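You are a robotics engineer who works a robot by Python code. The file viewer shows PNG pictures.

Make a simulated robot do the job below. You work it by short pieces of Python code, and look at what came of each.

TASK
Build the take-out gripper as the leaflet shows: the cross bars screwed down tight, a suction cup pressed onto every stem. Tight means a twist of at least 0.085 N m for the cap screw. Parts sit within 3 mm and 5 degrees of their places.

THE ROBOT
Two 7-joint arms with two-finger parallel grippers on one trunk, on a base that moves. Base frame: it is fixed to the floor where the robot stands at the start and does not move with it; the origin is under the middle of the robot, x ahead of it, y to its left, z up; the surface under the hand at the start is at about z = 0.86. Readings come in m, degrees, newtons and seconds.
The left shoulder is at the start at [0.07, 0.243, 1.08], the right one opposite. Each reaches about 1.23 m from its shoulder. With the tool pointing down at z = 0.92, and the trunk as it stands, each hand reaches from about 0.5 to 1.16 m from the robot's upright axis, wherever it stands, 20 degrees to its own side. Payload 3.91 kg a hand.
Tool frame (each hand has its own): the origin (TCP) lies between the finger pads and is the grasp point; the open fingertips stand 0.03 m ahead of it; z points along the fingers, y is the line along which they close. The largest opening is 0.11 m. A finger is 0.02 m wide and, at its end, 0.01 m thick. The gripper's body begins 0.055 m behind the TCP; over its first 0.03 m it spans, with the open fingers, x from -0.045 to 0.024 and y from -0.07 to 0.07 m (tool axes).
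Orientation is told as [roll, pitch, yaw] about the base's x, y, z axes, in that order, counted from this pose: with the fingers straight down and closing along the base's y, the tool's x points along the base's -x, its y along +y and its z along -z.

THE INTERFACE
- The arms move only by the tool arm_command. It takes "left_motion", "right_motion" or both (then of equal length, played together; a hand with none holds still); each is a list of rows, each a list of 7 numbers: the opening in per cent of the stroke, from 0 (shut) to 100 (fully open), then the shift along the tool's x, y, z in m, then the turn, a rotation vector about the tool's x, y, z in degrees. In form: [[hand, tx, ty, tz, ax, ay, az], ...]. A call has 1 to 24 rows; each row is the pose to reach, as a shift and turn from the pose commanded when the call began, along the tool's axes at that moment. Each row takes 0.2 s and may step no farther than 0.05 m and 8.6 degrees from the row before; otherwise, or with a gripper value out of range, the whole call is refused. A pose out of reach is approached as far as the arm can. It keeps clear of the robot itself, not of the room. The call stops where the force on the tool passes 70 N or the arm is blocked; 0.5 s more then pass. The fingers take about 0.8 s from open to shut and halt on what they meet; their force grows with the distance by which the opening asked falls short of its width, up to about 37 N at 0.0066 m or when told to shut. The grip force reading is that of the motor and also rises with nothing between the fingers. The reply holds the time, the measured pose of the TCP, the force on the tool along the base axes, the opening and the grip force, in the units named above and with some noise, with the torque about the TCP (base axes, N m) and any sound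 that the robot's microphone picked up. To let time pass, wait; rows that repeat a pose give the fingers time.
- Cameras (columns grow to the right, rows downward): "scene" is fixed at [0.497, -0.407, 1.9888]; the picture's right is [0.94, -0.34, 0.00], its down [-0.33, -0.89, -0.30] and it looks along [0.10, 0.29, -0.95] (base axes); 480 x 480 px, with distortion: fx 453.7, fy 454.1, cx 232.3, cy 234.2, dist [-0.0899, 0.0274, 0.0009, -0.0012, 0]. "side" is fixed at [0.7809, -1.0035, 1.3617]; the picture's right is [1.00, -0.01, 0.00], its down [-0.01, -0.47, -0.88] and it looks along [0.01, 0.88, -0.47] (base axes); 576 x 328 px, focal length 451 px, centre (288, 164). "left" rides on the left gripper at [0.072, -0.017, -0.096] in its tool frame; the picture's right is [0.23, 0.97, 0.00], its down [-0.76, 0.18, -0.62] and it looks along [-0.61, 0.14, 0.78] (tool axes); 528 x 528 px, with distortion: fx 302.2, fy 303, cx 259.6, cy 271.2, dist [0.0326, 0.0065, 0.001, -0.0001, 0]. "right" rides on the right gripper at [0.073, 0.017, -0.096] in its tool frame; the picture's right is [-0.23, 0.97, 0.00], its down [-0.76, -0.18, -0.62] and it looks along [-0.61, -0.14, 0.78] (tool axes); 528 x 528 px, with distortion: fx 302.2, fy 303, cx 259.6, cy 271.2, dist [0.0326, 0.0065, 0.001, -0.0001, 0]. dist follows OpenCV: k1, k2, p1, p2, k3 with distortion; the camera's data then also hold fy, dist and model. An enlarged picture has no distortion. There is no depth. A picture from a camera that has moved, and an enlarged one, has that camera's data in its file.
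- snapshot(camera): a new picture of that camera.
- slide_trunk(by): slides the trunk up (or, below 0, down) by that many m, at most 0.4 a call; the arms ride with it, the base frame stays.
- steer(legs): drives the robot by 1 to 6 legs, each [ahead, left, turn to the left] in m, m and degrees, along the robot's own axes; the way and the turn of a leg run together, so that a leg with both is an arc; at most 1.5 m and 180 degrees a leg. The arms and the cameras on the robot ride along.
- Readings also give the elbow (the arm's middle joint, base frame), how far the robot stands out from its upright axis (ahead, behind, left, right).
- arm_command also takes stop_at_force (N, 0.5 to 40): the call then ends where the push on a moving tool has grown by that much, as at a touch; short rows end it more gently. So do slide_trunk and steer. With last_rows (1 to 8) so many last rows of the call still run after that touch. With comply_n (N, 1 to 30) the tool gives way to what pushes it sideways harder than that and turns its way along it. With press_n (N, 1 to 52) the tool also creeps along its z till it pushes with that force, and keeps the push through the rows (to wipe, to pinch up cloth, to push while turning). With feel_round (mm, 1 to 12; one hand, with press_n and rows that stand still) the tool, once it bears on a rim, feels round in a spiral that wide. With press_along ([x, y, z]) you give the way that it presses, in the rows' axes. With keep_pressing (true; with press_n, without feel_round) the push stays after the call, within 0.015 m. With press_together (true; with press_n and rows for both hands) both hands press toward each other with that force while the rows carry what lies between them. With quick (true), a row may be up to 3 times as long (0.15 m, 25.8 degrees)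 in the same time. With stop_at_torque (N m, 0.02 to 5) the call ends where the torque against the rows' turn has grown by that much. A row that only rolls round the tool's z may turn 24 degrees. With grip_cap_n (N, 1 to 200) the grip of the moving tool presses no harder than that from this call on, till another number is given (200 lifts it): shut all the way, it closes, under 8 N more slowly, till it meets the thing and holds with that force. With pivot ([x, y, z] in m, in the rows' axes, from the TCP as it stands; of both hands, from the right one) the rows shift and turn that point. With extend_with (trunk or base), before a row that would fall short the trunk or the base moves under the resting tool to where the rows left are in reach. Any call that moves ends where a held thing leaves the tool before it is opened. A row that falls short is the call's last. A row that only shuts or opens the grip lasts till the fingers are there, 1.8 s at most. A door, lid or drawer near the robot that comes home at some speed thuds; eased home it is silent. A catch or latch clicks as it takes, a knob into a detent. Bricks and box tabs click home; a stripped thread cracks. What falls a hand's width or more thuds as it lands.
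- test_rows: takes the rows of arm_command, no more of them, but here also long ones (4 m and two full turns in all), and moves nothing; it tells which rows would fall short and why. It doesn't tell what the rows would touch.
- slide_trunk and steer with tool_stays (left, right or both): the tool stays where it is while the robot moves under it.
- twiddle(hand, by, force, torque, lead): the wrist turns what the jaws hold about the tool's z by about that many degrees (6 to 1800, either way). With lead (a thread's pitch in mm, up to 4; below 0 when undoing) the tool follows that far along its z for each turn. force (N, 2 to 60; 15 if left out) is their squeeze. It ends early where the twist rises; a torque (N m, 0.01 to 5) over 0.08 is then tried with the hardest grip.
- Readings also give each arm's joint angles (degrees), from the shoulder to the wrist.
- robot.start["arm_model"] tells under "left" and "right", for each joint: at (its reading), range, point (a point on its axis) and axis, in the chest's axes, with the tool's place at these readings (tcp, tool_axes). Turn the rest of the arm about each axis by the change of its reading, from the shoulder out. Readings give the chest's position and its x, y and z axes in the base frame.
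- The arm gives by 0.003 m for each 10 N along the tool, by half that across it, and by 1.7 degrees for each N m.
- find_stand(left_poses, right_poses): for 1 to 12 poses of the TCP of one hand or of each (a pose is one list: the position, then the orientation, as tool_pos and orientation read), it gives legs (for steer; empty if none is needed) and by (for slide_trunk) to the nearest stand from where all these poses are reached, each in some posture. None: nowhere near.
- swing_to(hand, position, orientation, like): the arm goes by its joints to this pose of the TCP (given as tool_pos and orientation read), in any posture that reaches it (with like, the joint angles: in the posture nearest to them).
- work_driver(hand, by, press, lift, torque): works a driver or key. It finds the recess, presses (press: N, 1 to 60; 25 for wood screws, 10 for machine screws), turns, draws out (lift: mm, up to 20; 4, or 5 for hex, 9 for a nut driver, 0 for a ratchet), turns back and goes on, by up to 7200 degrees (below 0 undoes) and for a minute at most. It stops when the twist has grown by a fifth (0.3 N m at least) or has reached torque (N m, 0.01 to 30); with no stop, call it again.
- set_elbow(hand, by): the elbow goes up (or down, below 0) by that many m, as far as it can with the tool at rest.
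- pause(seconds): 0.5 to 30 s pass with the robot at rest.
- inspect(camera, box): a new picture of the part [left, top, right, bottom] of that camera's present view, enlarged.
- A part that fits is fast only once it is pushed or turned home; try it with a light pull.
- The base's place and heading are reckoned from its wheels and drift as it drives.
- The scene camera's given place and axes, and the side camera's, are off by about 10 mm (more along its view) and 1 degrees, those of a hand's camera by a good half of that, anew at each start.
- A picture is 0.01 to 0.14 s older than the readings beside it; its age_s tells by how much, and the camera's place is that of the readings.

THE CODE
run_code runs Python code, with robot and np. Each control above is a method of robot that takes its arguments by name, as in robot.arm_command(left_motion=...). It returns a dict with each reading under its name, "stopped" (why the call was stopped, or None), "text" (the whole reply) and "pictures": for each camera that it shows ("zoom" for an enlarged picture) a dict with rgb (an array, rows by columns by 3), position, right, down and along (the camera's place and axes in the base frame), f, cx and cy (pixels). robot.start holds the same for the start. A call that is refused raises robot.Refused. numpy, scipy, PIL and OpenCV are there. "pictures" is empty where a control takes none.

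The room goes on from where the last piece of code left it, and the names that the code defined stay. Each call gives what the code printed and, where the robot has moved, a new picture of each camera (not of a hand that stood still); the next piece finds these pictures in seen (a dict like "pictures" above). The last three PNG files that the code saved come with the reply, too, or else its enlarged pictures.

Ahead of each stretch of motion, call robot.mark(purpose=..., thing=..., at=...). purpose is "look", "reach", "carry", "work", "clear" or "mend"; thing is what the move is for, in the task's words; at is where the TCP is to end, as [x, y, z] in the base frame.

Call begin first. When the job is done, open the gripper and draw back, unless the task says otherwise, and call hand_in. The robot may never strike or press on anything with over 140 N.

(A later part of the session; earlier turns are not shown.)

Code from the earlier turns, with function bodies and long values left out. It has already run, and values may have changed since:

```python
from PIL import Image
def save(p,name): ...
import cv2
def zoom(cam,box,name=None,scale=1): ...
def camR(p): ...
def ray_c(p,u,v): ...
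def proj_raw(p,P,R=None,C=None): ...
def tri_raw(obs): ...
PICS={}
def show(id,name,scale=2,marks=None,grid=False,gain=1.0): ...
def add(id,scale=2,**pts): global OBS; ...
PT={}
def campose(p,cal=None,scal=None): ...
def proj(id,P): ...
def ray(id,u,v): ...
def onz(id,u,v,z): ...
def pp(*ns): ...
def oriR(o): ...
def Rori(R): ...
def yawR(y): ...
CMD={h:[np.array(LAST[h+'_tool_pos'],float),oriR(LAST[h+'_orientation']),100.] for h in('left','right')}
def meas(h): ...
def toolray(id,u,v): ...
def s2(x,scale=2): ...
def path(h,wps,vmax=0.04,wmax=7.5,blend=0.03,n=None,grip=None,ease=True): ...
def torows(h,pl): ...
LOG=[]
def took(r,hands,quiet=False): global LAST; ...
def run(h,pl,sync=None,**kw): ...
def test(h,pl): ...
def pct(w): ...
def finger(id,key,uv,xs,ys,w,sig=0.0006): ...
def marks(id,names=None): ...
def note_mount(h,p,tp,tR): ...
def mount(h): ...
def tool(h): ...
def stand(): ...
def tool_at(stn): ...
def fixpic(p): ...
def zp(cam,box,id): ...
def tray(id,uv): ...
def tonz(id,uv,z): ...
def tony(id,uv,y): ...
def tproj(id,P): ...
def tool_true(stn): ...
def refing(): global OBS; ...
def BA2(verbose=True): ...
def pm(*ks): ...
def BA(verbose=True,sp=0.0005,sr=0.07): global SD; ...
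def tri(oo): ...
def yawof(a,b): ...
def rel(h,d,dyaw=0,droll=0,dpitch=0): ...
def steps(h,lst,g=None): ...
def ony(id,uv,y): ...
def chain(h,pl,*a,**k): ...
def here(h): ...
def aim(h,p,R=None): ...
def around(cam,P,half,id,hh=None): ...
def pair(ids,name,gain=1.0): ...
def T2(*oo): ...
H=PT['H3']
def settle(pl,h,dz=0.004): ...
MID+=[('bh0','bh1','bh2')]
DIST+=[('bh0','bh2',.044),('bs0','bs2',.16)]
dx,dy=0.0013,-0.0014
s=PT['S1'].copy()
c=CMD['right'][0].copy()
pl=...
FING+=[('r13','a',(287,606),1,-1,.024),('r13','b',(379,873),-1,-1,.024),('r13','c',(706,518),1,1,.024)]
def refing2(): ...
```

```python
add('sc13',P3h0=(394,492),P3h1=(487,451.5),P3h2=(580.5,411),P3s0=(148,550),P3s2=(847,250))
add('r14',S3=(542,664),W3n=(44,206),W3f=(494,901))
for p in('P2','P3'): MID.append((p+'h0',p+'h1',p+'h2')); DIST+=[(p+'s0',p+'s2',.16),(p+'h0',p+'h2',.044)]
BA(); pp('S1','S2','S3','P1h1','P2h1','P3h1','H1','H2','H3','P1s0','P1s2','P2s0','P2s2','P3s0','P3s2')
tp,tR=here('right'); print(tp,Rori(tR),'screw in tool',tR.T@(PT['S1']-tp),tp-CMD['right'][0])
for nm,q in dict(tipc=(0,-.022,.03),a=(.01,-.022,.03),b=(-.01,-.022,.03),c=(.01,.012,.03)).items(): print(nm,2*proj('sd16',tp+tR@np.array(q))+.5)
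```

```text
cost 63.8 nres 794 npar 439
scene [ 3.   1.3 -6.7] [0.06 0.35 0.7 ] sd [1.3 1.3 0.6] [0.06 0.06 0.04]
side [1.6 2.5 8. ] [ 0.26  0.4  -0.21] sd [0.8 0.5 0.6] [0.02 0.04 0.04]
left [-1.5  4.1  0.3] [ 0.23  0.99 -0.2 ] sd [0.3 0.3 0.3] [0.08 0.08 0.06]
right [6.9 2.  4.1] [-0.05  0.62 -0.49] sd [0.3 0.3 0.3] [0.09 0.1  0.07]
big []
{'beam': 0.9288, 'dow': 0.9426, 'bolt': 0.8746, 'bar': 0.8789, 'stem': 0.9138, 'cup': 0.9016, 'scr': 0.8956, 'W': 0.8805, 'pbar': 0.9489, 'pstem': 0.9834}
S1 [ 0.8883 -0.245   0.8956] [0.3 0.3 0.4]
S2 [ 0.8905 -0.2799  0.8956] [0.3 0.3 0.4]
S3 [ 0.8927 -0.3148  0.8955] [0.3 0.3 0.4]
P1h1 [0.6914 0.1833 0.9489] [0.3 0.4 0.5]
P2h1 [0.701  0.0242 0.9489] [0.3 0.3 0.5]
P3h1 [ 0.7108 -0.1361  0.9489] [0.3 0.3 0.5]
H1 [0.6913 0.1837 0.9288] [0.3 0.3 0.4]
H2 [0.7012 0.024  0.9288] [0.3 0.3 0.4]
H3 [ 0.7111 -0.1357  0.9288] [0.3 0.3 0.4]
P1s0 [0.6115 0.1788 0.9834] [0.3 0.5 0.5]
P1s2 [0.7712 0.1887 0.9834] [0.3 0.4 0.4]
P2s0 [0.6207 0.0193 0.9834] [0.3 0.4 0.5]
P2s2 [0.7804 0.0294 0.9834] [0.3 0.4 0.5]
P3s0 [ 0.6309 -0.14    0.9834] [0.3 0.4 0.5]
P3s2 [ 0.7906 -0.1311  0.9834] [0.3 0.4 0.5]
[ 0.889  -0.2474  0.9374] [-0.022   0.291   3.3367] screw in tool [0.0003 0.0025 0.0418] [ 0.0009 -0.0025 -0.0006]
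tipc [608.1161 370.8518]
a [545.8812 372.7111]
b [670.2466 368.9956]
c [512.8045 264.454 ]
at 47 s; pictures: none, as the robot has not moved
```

```python
def dtool(h,q): return here(h)[1]@np.array(q)
d=PT['S1']+[0,0,0.025]-tp; print(d)
pl=steps('right',[([d[0],d[1],-0.004],0,0,-0.2),([d[0],d[1],-0.011],0,0,-0.2),([d[0],d[1],d[2]+0.001],0,0,-0.2),([d[0],d[1],d[2]],0,0,-0.2)],g=pct(0.018))
pl+=[(pl[-1][0],pl[-1][1],0)]
r=run('right',pl); stand()
zp('right',[190,160,290,260],'r15'); show('r15','a.png',gain=1.6)
around('side',PT['S1']+[0,0,0.005],48,'sd17'); show('sd17','b.png',gain=1.5)
```

```text
[-0.0007  0.0024 -0.0168]
t 48.5 stopped None
right pos [0.8879, -0.2453, 0.92] ori [0.0, -0.3, 3.3] F [1.0, -0.3, 0.1] T [-0.03, -0.03, -0.03] w 0.0085 gf 37.5 q [91.4, 41.6, -88.6, 86.8, -89.6, 91.7, -138.2]
   cmd [ 0.8874 -0.2426  0.9212] [-0.01 -0.2   3.5 ] meas-cmd mm [ 0.5 -2.7 -1.2]
   | right joints allow a turn about the tool's z of: [310.0, -30.0]
at 49 s; pictures: scene, right, side, a.png, b.png
```

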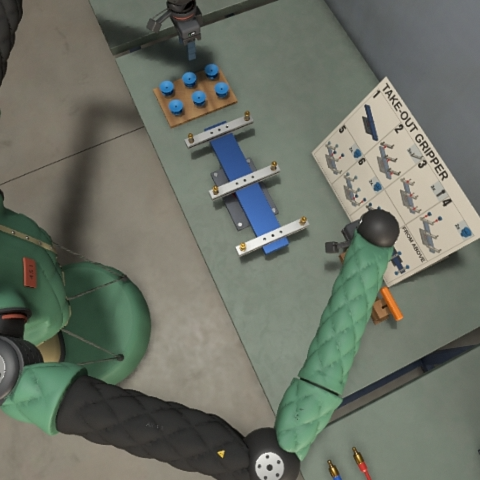

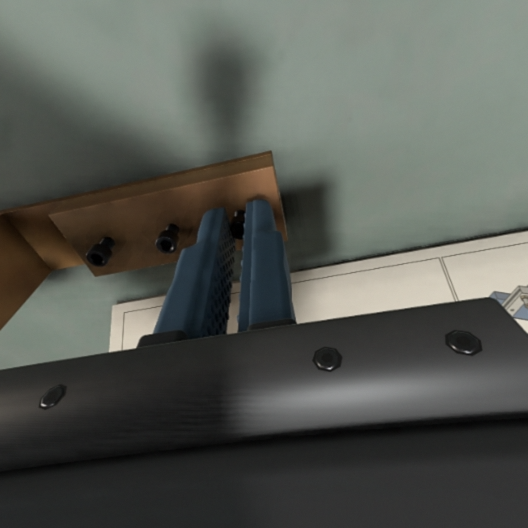

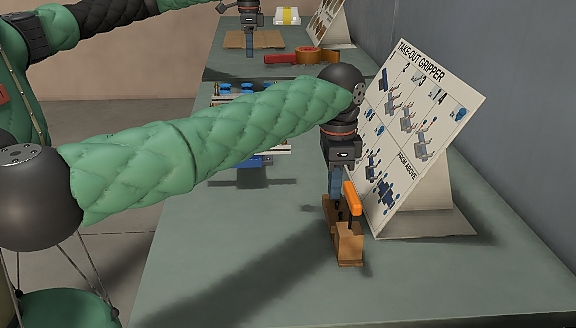

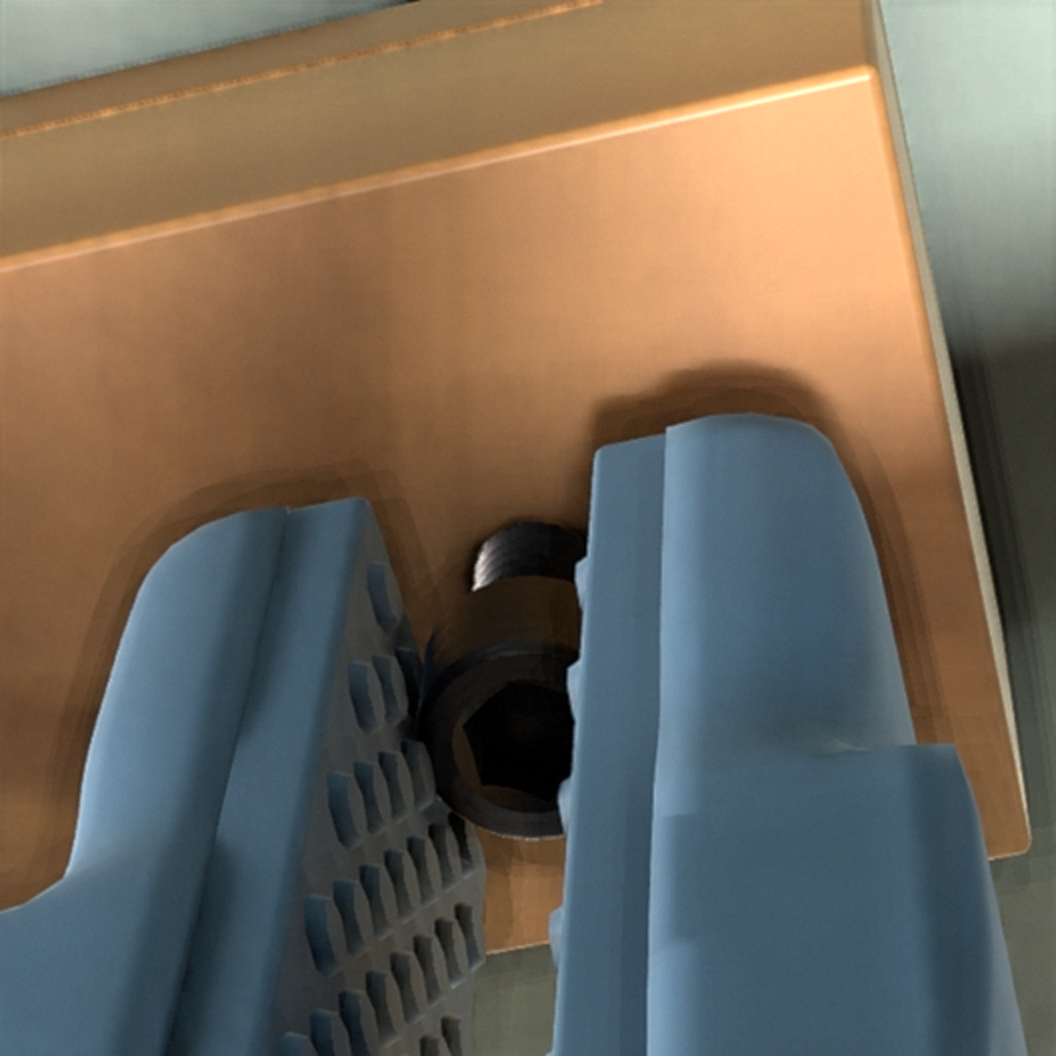

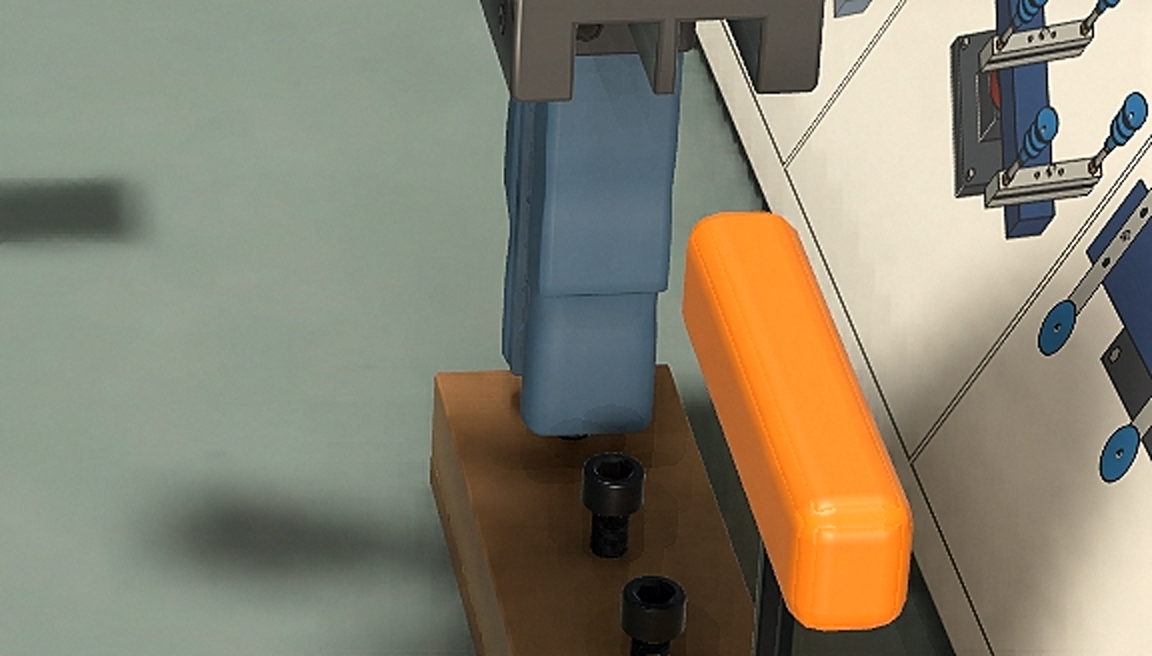

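```python
print('head in tool',tonz('r15',(529,742),0.0245))
CMD['right'][0]=CMD['right'][0]+np.array([0.0005,-0.0026,-0.0009])
c=CMD['right'][0].copy(); T=PT['P1h1'].copy()
robot.mark(purpose='carry',thing='cap screw into the left cross bar',at=[float(T[0]),float(T[1]),0.985])
pl=steps('right',[[0,0,0.005],[0,0,0.015]])
pl=chain('right',pl,[([c[0],c[1],1.065],None,0.06),([T[0],T[1],1.065],3.5,0.035),([T[0],T[1],1.017],oriR([0,-0.1,3.5]))],vmax=0.042)
pl=settle(pl,'right'); print(len(pl)); test('right',pl)
r=run('right',pl); stand()
zp('right',[180,130,320,270],'r16'); show('r16','a.png',gain=1.4); pm('r16')
around('side',T+[0,0,0.015],48,'sd18'); show('sd18','b.png',gain=1.3); pm('sd18')
around('scene',T+[0,0,0.015],40,'sc14'); show('sc14','c.png',gain=1.3)
```

```text
head in tool [-0.0003 -0.0002  0.0245]
21
21 every row is in reach
t 53.2 stopped None
right pos [0.6933, 0.1823, 1.0114] ori [0.1, 0.0, 3.4] F [0.0, 0.4, -0.3] T [-0.02, 0.0, -0.01] w 0.0085 gf 36.8 q [99.1, 11.6, -86.9, 95.9, -81.1, 93.6, -98.6]
   cmd [0.6914 0.1833 1.013 ] [ 0.  -0.1  3.5] meas-cmd mm [ 1.9 -1.  -1.6]
   | right joints allow a turn about the tool's z of: [310.0, -70.0]
r16 [('D1f', 568, 669), ('D1n', 421, 109), ('H1', 507, 343), ('K1f', 934, 622), ('ah1', 523, 543), ('ah0', 435, 210), ('ah2', 596, 821), ('P1h0', 413, 144), ('P1h1', 494, 452), ('P1h2', 563, 713)]
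sd18 [('D1f', 678, 418), ('D1n', 484, 422), ('H1', 584, 477), ('K1f', 720, 431), ('K1n', 448, 437), ('U1f', 863, 378), ('U1m', 589, 384), ('U1n', 313, 389), ('U2f', 851, 293), ('U2m', 589, 298), ('U2n', 325, 303), ('ah1', 574, 314), ('ac0l', 156, 306), ('ac0r', 151, 335), ('ac2l', 987, 291), ('ac2r', 992, 321), ('ah0', 477, 315), ('ah2', 672, 312), ('as0', 208, 171), ('as2', 925, 159), ('ch1', 591, 556), ('P1h0', 485, 396), ('P1h1', 582, 394), ('P1h2', 678, 392), ('P1s0', 217, 253), ('P1s2', 931, 240), ('cc0l', 117, 546), ('cc0r', 109, 585), ('cc2r', 1066, 566), ('ch0', 481, 558), ('ch2', 701, 554), ('cs0', 176, 396), ('cs2', 990, 383), ('P2h0', 468, 656), ('P2h1', 578, 653), ('P2h2', 687, 651), ('P2s0', 164, 500), ('P2s2', 971, 483)]
at 53 s; pictures: scene, right, side, a.png, b.png, c.png
```

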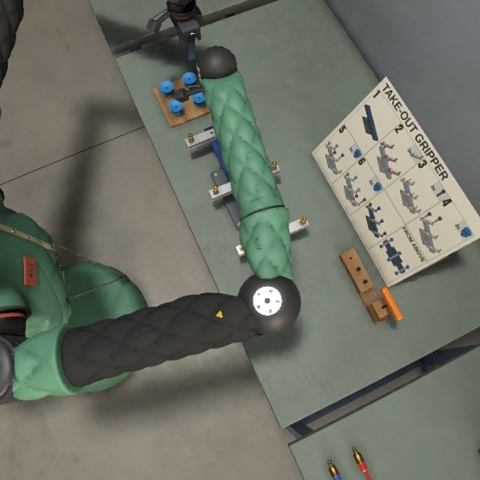

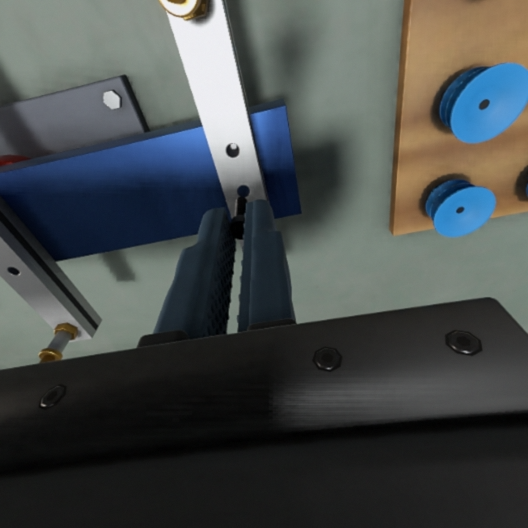

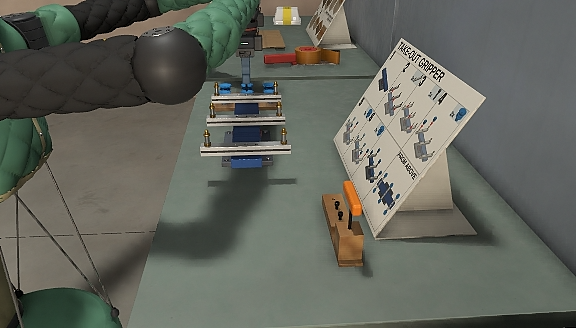

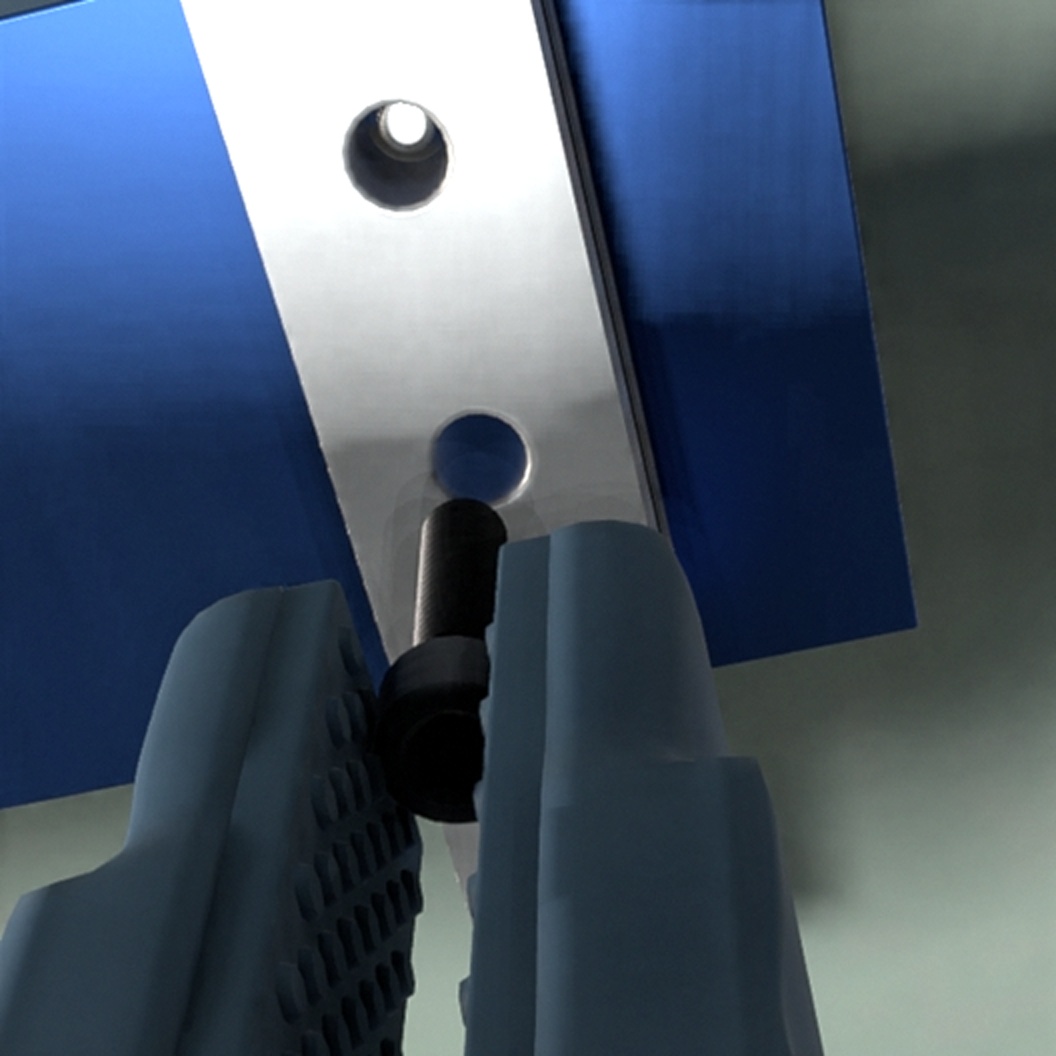

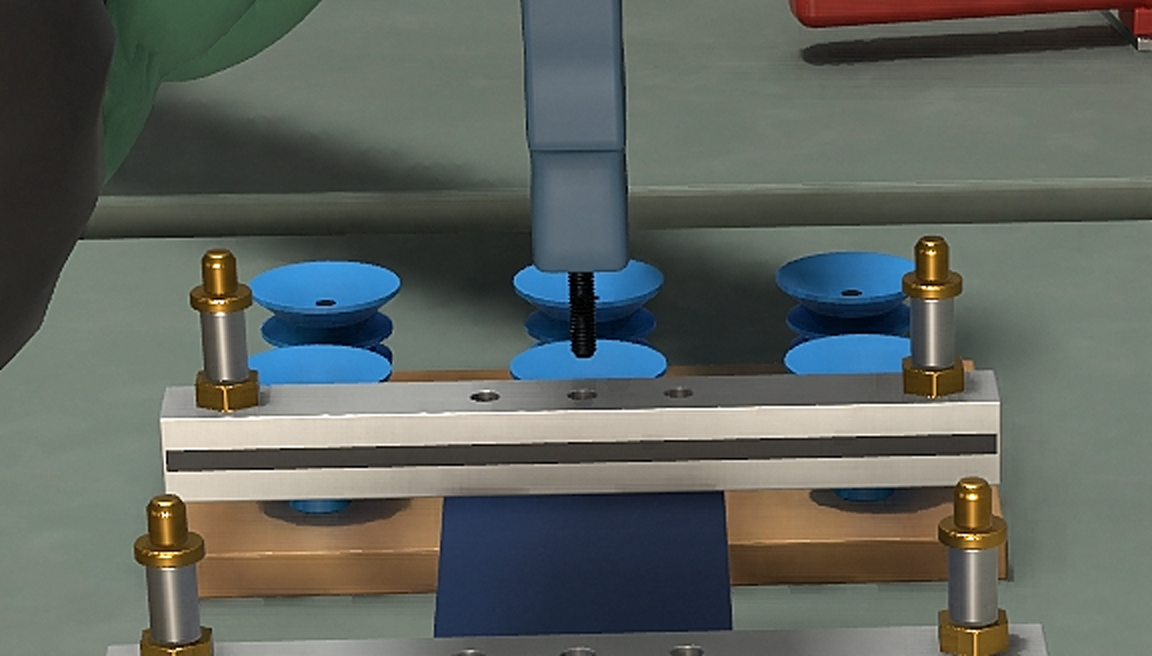

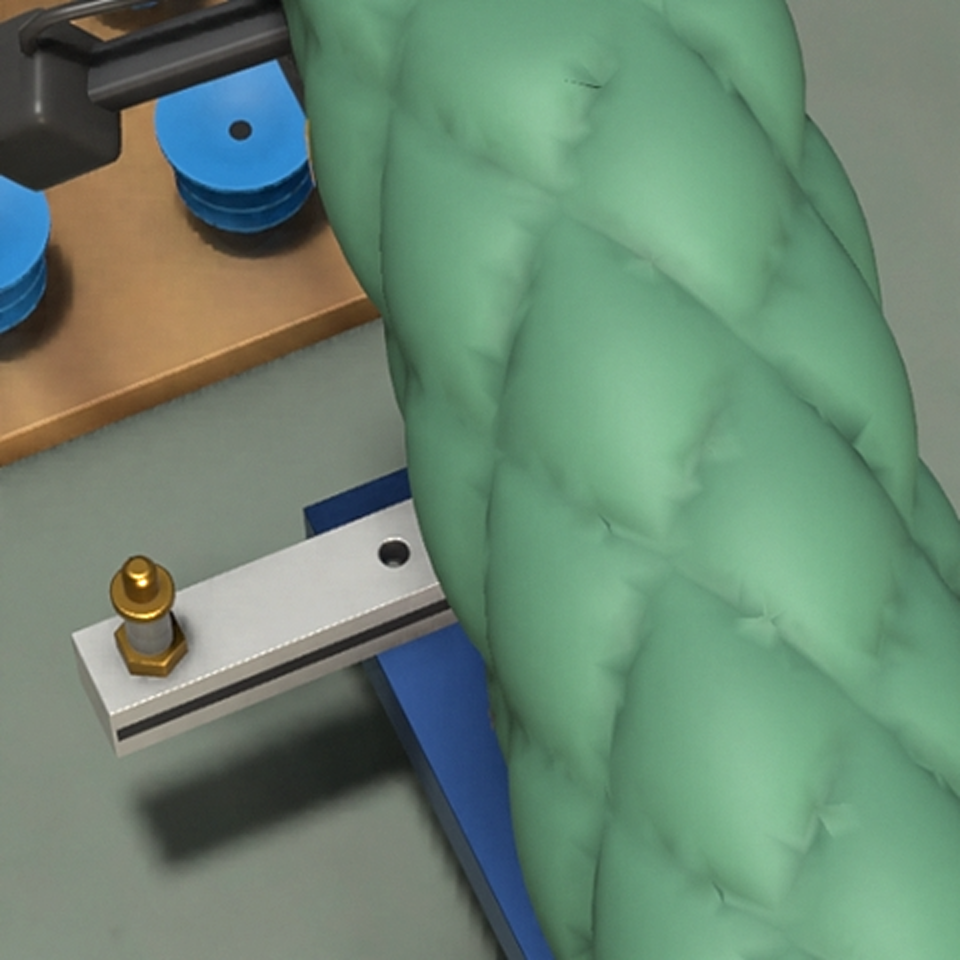

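```python
def marks(id,names=None):
    out=[]; H_,W=PICS[id]['rgb'].shape[:2]
    for n in (names or PT):
        if n[0] in 'FabcABC' and n[:2]!='Bo' or n not in PT or n[0] in 'HD': continue
        u,v=proj(id,PT[n])
        if 0<=u<W and 0<=v<H_: out.append((n,u,v))
    return out
add('r16',P1h0=(399,155),P1h1=(483,459),D1n=(405,123),K1f=(917,626))
add('sd18',P1h1=(581.5,394.5),P2s0=(165,499),P2s2=(972,482))
BA(); tp,tR=here('right'); print(tp,Rori(tR),tp-CMD['right'][0])
tip=T2(('r16',(463,540)),('sd18',(583,350))); print('tip',tip,tR.T@(tip-tp),'hole-tip',PT['P1h1']-tip,'thread-tip',PT['H1']-tip)
print('hole in tool',tR.T@(PT['P1h1']-tp), 'tip by hand cam only',tonz('r16',(463,540),0.0545))
```

```text
cost 69.4 nres 814 npar 445
scene [ 3.   1.1 -6.6] [0.05 0.35 0.71] sd [1.3 1.2 0.6] [0.06 0.06 0.04]
side [1.5 2.5 8. ] [ 0.25  0.41 -0.21] sd [0.8 0.5 0.6] [0.02 0.04 0.04]
left [-1.5  4.1  0.3] [ 0.22  0.99 -0.19] sd [0.3 0.3 0.3] [0.08 0.08 0.06]
right [6.8 2.  4. ] [-0.07  0.64 -0.47] sd [0.3 0.3 0.3] [0.09 0.1  0.07]
big []
{'beam': 0.9288, 'dow': 0.9426, 'bolt': 0.8747, 'bar': 0.8789, 'stem': 0.9138, 'cup': 0.9016, 'scr': 0.8956, 'W': 0.8805, 'pbar': 0.9487, 'pstem': 0.9834}
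[0.6928 0.1828 1.0118] [ 0.1641 -0.0133  3.3878] [ 0.0014 -0.0006 -0.0012]
tip [0.6924 0.1823 0.9597] [ 0.0005 -0.0006  0.0521] hole-tip [-0.0008  0.0012 -0.0109] thread-tip [-0.001   0.0014 -0.0308]
hole in tool [0.0012 0.0005 0.063 ] tip by hand cam only [-0.0007 -0.001   0.0545]
at 53 s; pictures: none, as the robot has not moved
```

```python
zp('right',[205,170,275,250],'r17'); around('side',T+[0,0,0.02],20,'sd19')
def circ(c,r,ax=np.array([0,0,1.]),n=48):
    a=np.cross(ax,[1,0,0]); a/=np.linalg.norm(a); b=np.cross(ax,a)
    return [np.array(c)+r*(np.cos(t)*a+np.sin(t)*b) for t in np.linspace(0,2*np.pi,n)]
def overlay(id,name,curves,gain=1.5,gamma=0.6,scale=2):
    im=np.clip(255*(np.asarray(PICS[id]['rgb'])/255.*gain)**gamma,0,255).astype('uint8'); im=cv2.resize(im,None,fx=scale,fy=scale,interpolation=cv2.INTER_CUBIC)
    for cu in curves:
        pts=np.array([(proj(id,P)+.5)*scale-.5 for P in cu])
        for p in pts: cv2.circle(im,(int(round(p[0])),int(round(p[1]))),1,(255,0,0),-1)
    Image.fromarray(im).save(name)
def scr(top,ax,L=0.025):
    return [circ(top,.005,ax),circ(top+ax*.006,.005,ax),circ(top+ax*(.006+L-0.001),.003,ax),circ(top+ax*(.006+L),.002,ax)]
top=tp+tR@np.array([-0.0003,-0.0002,0.0245]); cs=scr(top,tR[:,2])+[circ(PT['P1h1'],.0035)]+[[tp+tR@np.array([x,-0.014,0.03]) for x in np.linspace(-.01,.01,20)]]
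overlay('r17','a.png',cs); overlay('sd19','b.png',cs,gain=1.1)
```

```text
at 53 s; pictures: a.png, b.png
```

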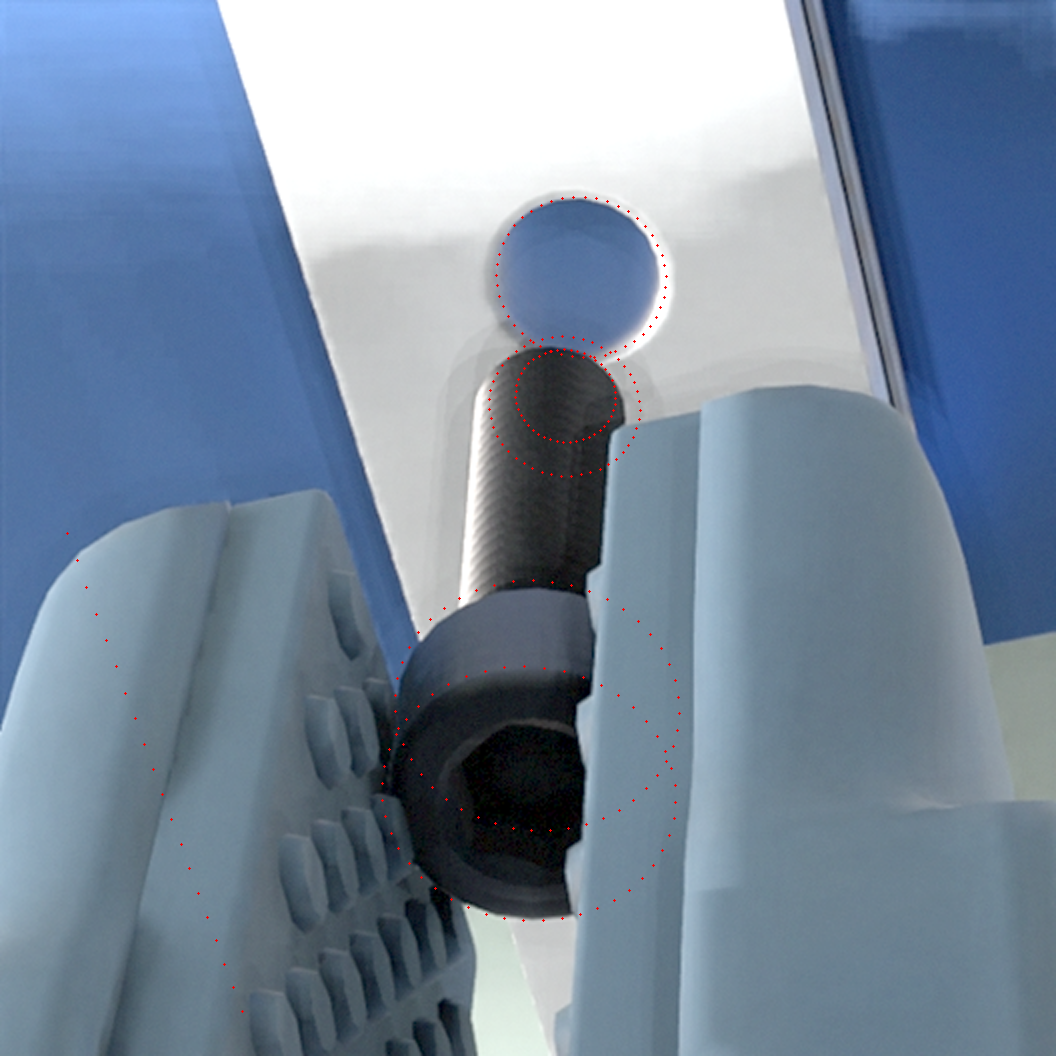

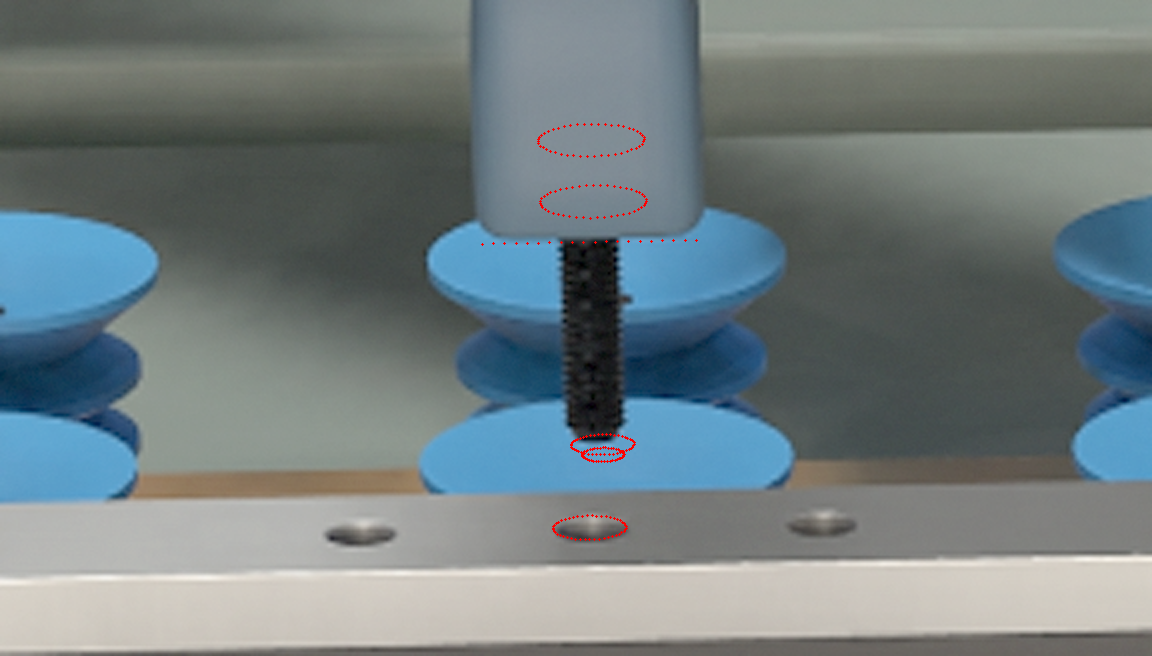

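```python
dx,dy=-0.0008,0.0012
pl=steps('right',[[dx,dy,-z] for z in(0.002,0.005,0.008,0.011,0.016,0.021,0.026,0.029,0.031,0.032)])
r=run('right',pl,stop_at_force=4); stand()
zp('right',[190,150,290,250],'r18'); show('r18','a.png',gain=1.6)
around('side',T+[0,0,0.01],24,'sd20'); show('sd20','b.png',gain=1.3)
```

```text
t 55.5 stopped stopped in row 9 (right hand): the force on the tool passed its limit at 95 N (the readings are from after the stop); the commanded pose is now the measured one
right pos [0.6925, 0.1834, 0.9838] ori [-0.2, -0.1, 3.4] F [-0.4, 0.0, -0.7] T [0.03, -0.01, -0.02] w 0.0085 gf 37.0 q [97.6, 11.6, -88.1, 96.6, -82.9, 92.3, -98.2]
   cmd [0.6925 0.1834 0.9838] [ 0.  -0.1  3.5] meas-cmd mm [0. 0. 0.]
   | right joints allow a turn about the tool's z of: [310.0, -70.0] | stops so far: 1, the hardest at 95 N | stopped in row 9 (right hand): the force on the tool passed its limit at 95 N (the readings are from after the stop); the commanded pose is now the measured one
at 55 s; hardest force stop 95 N; pictures: scene, right, side, a.png, b.png
```

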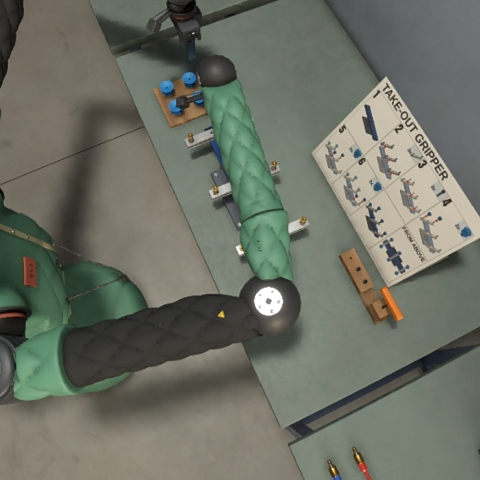

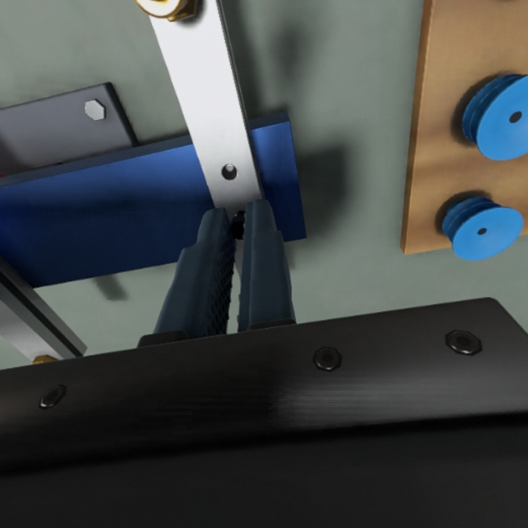

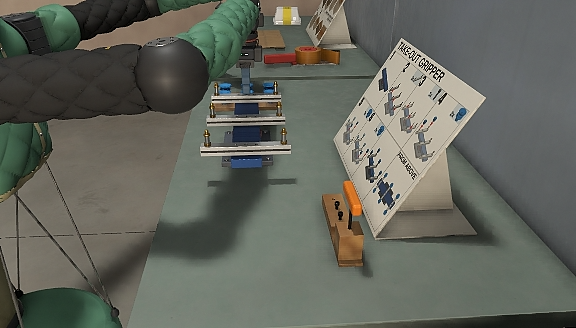

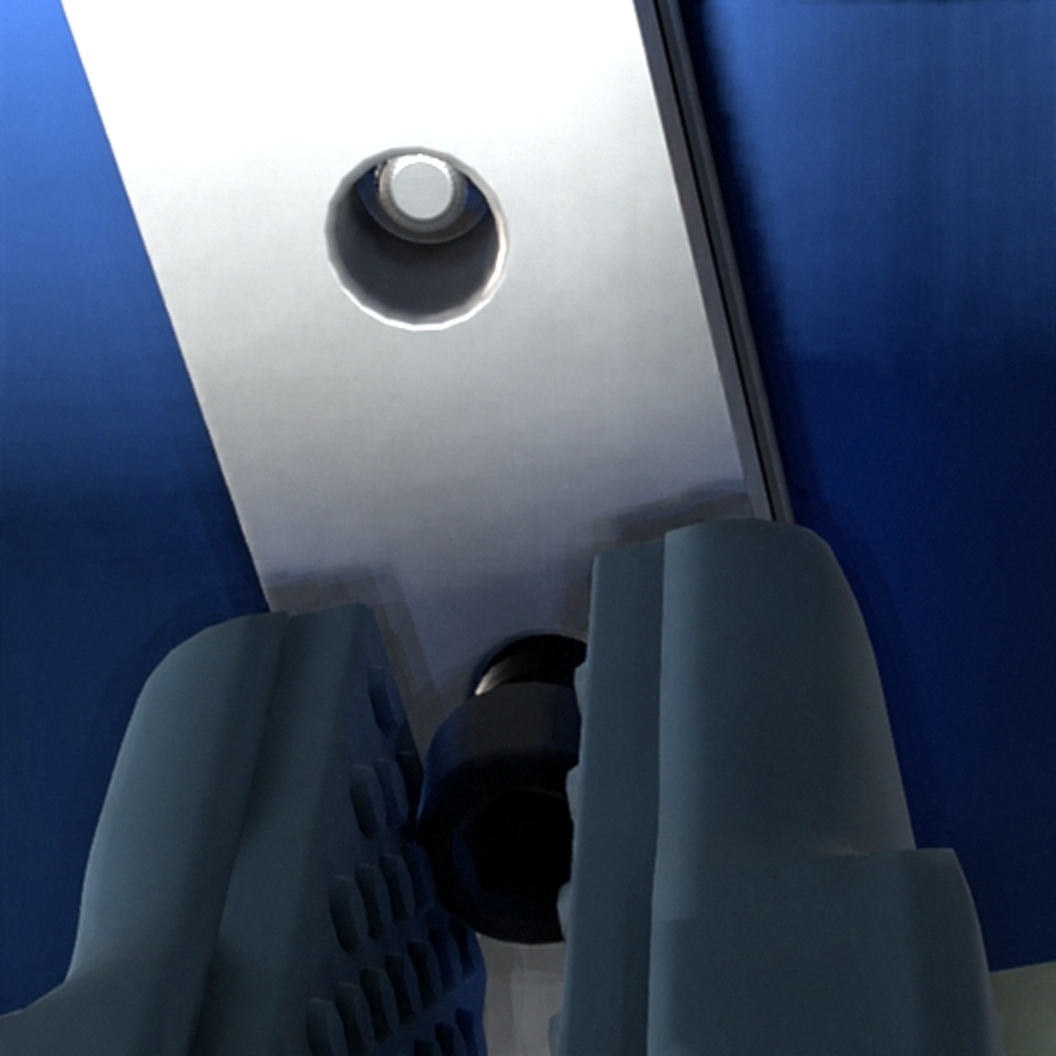

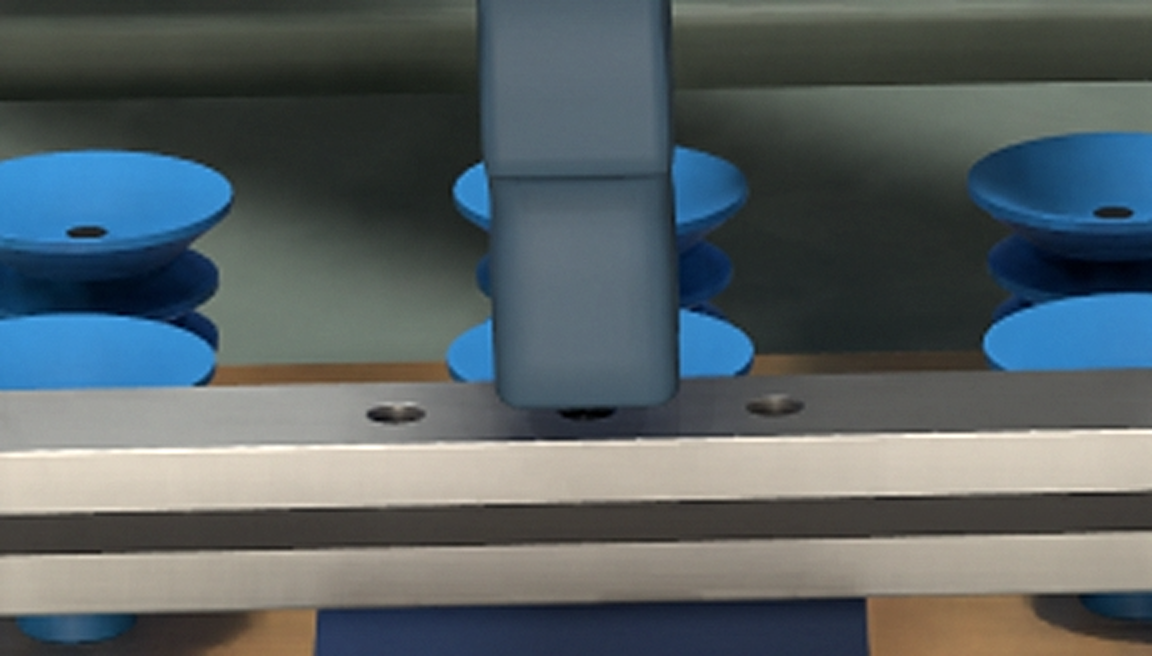

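```python
add('r18',P1h0=(417,238),D1n=(421,190))
zp('right',[70,85,310,245],'r19'); show('r19','a.png',gain=1.2); pm('r19')
```

```text
r19 [('Bo1f', 408, 877), ('Bo1n', 114, 288), ('K1f', 1047, 844), ('K1n', 970, 325), ('P1h0', 700, 556), ('P1h1', 757, 753), ('P1h2', 805, 917)]
at 55 s; pictures: a.png
```

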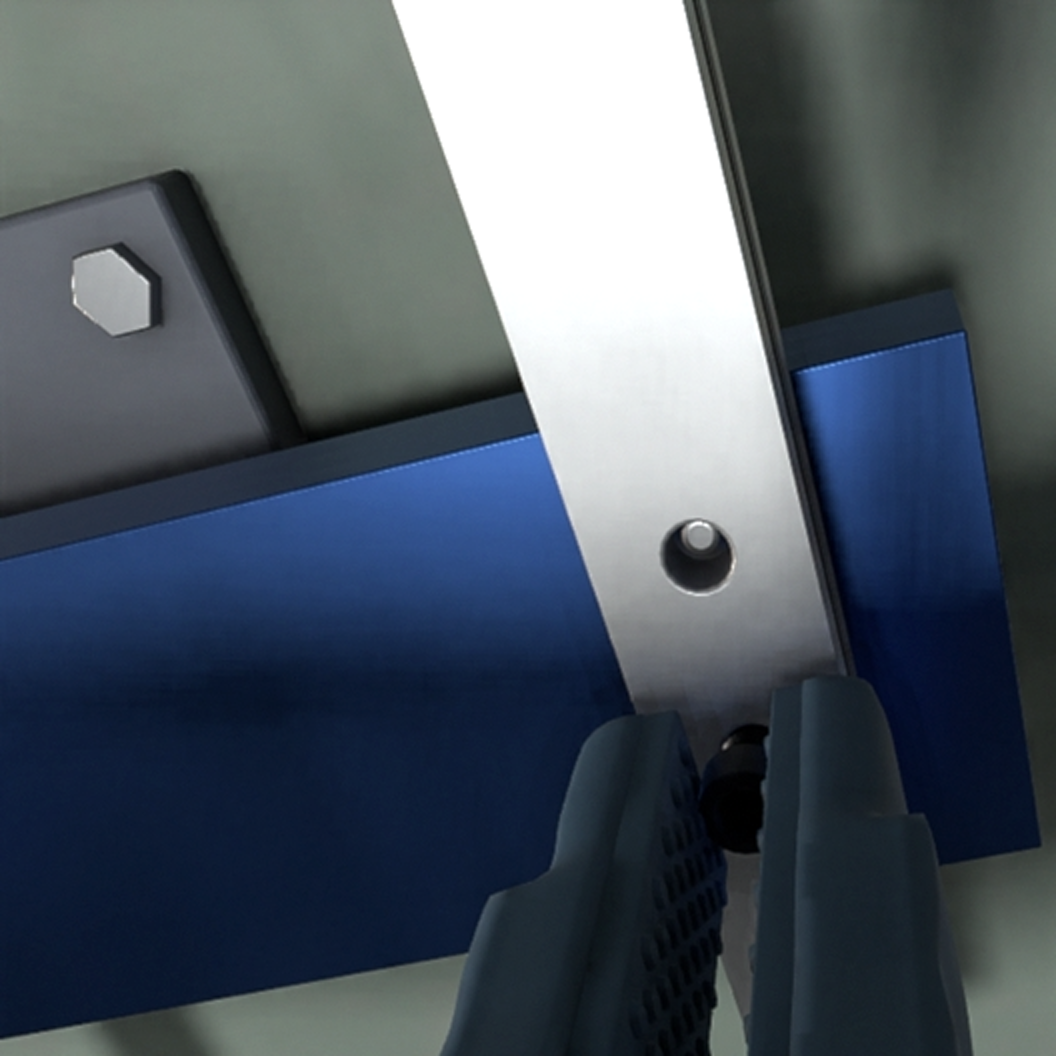

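```python
add('r19',Bo1n=(111,292),K1n=(966,332),K1f=(1041,847))
BA(False); tp,tR=here('right'); print(tp,Rori(tR),'hole in tool',tR.T@(PT['P1h1']-tp),'thread',tR.T@(PT['H1']-tp))
print(LOG[-1]['text'])
```

```text
[0.6918 0.1832 0.9838] [-0.1465 -0.1207  3.461 ] hole in tool [0.0003 0.0004 0.0352] thread [0.0005 0.0006 0.0549]
time_s: 55.5
left_tool_pos: [0.6891, 0.4197, 1.0282]
left_orientation: [0.0, 0.2, 3.5]
left_ft_force: [0.1, -0.6, -0.2]
left_wrist_torque: [0.03, -0.01, 0.0]
left_width: 0.052
left_gripper_force: 0.0
left_joint angles: [98.0, 68.0, -83.6, 111.5, 97.5, -101.5, 47.8]
left_elbow: [0.3051, 0.7298, 1.1206]
right_tool_pos: [0.6925, 0.1834, 0.9838]
right_orientation: [-0.2, -0.1, 3.4]
right_ft_force: [-0.4, 0.0, -0.7]
right_wrist_torque: [0.03, -0.01, -0.02]
right_width: 0.0085
right_gripper_force: 37.0
right_joint angles: [97.6, 11.6, -88.1, 96.6, -82.9, 92.3, -98.2]
right_elbow: [0.6007, -0.3152, 1.1553]
right joints allow a turn about the tool's z of: [310.0, -70.0]
trunk travel left (down, up): [-0.529, 0.411]
robot x, y, heading: [0.0053, 0.0004, 0.1]
stands out: [0.751, 0.27, 0.821, 0.376]
chest position: [0.0098, 0.0043, 1.0834]
chest axes: [[1.0, -0.0001, -0.0096], [0.0, 1.0, -0.004], [0.0096, 0.004, 0.9999]]
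stops so far: 1, the hardest at 95 N
stopped in row 9 (right hand): the force on the tool passed its limit at 95 N (the readings are from after the stop); the commanded pose is now the measured one
at 55 s; pictures: none, as the robot has not moved
```

```python
robot.mark(purpose='work',thing='cap screw in the left cross bar',at=[float(T[0]),float(T[1]),0.980])
def after(h,r):
    CMD[h]=[np.array(r[h+'_tool_pos'],float),oriR(r[h+'_orientation']),pct(r[h+'_width'])]; took(r,[h]); stand()
r=robot.twiddle(hand='right',by=1440,force=15,torque=0.15,lead=1.0); after('right',r)
print([k for k in r.keys() if not k.startswith(('left','right'))])
zp('right',[180,150,300,270],'r20'); show('r20','a.png',gain=1.6)
around('side',T+[0,0,0.01],24,'sd21'); show('sd21','b.png',gain=1.3)
```

```text
t 118.6 stopped None
right pos [0.6917, 0.1831, 0.9807] ori [0.5, 0.3, 72.8] F [-0.4, 0.2, -0.9] T [0.0, 0.03, 0.02] w 0.0155 gf 0.1 q [132.8, -1.0, -130.1, 96.3, -41.4, 56.3, 172.8]
   cmd [0.6917 0.1831 0.9807] [ 0.5  0.3 72.8] meas-cmd mm [0. 0. 0.]
   | stops so far: 1, the hardest at 95 N | fingers rolled: 1190.0 | strokes: 7
['stopped', 'text', 'time_s', 'trunk travel left (down, up)', 'robot x, y, heading', 'stands out', 'chest position', 'chest axes', 'stops so far', 'fingers rolled', 'strokes', 'pictures']
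at 119 s; pictures: scene, right, side, a.png, b.png
```

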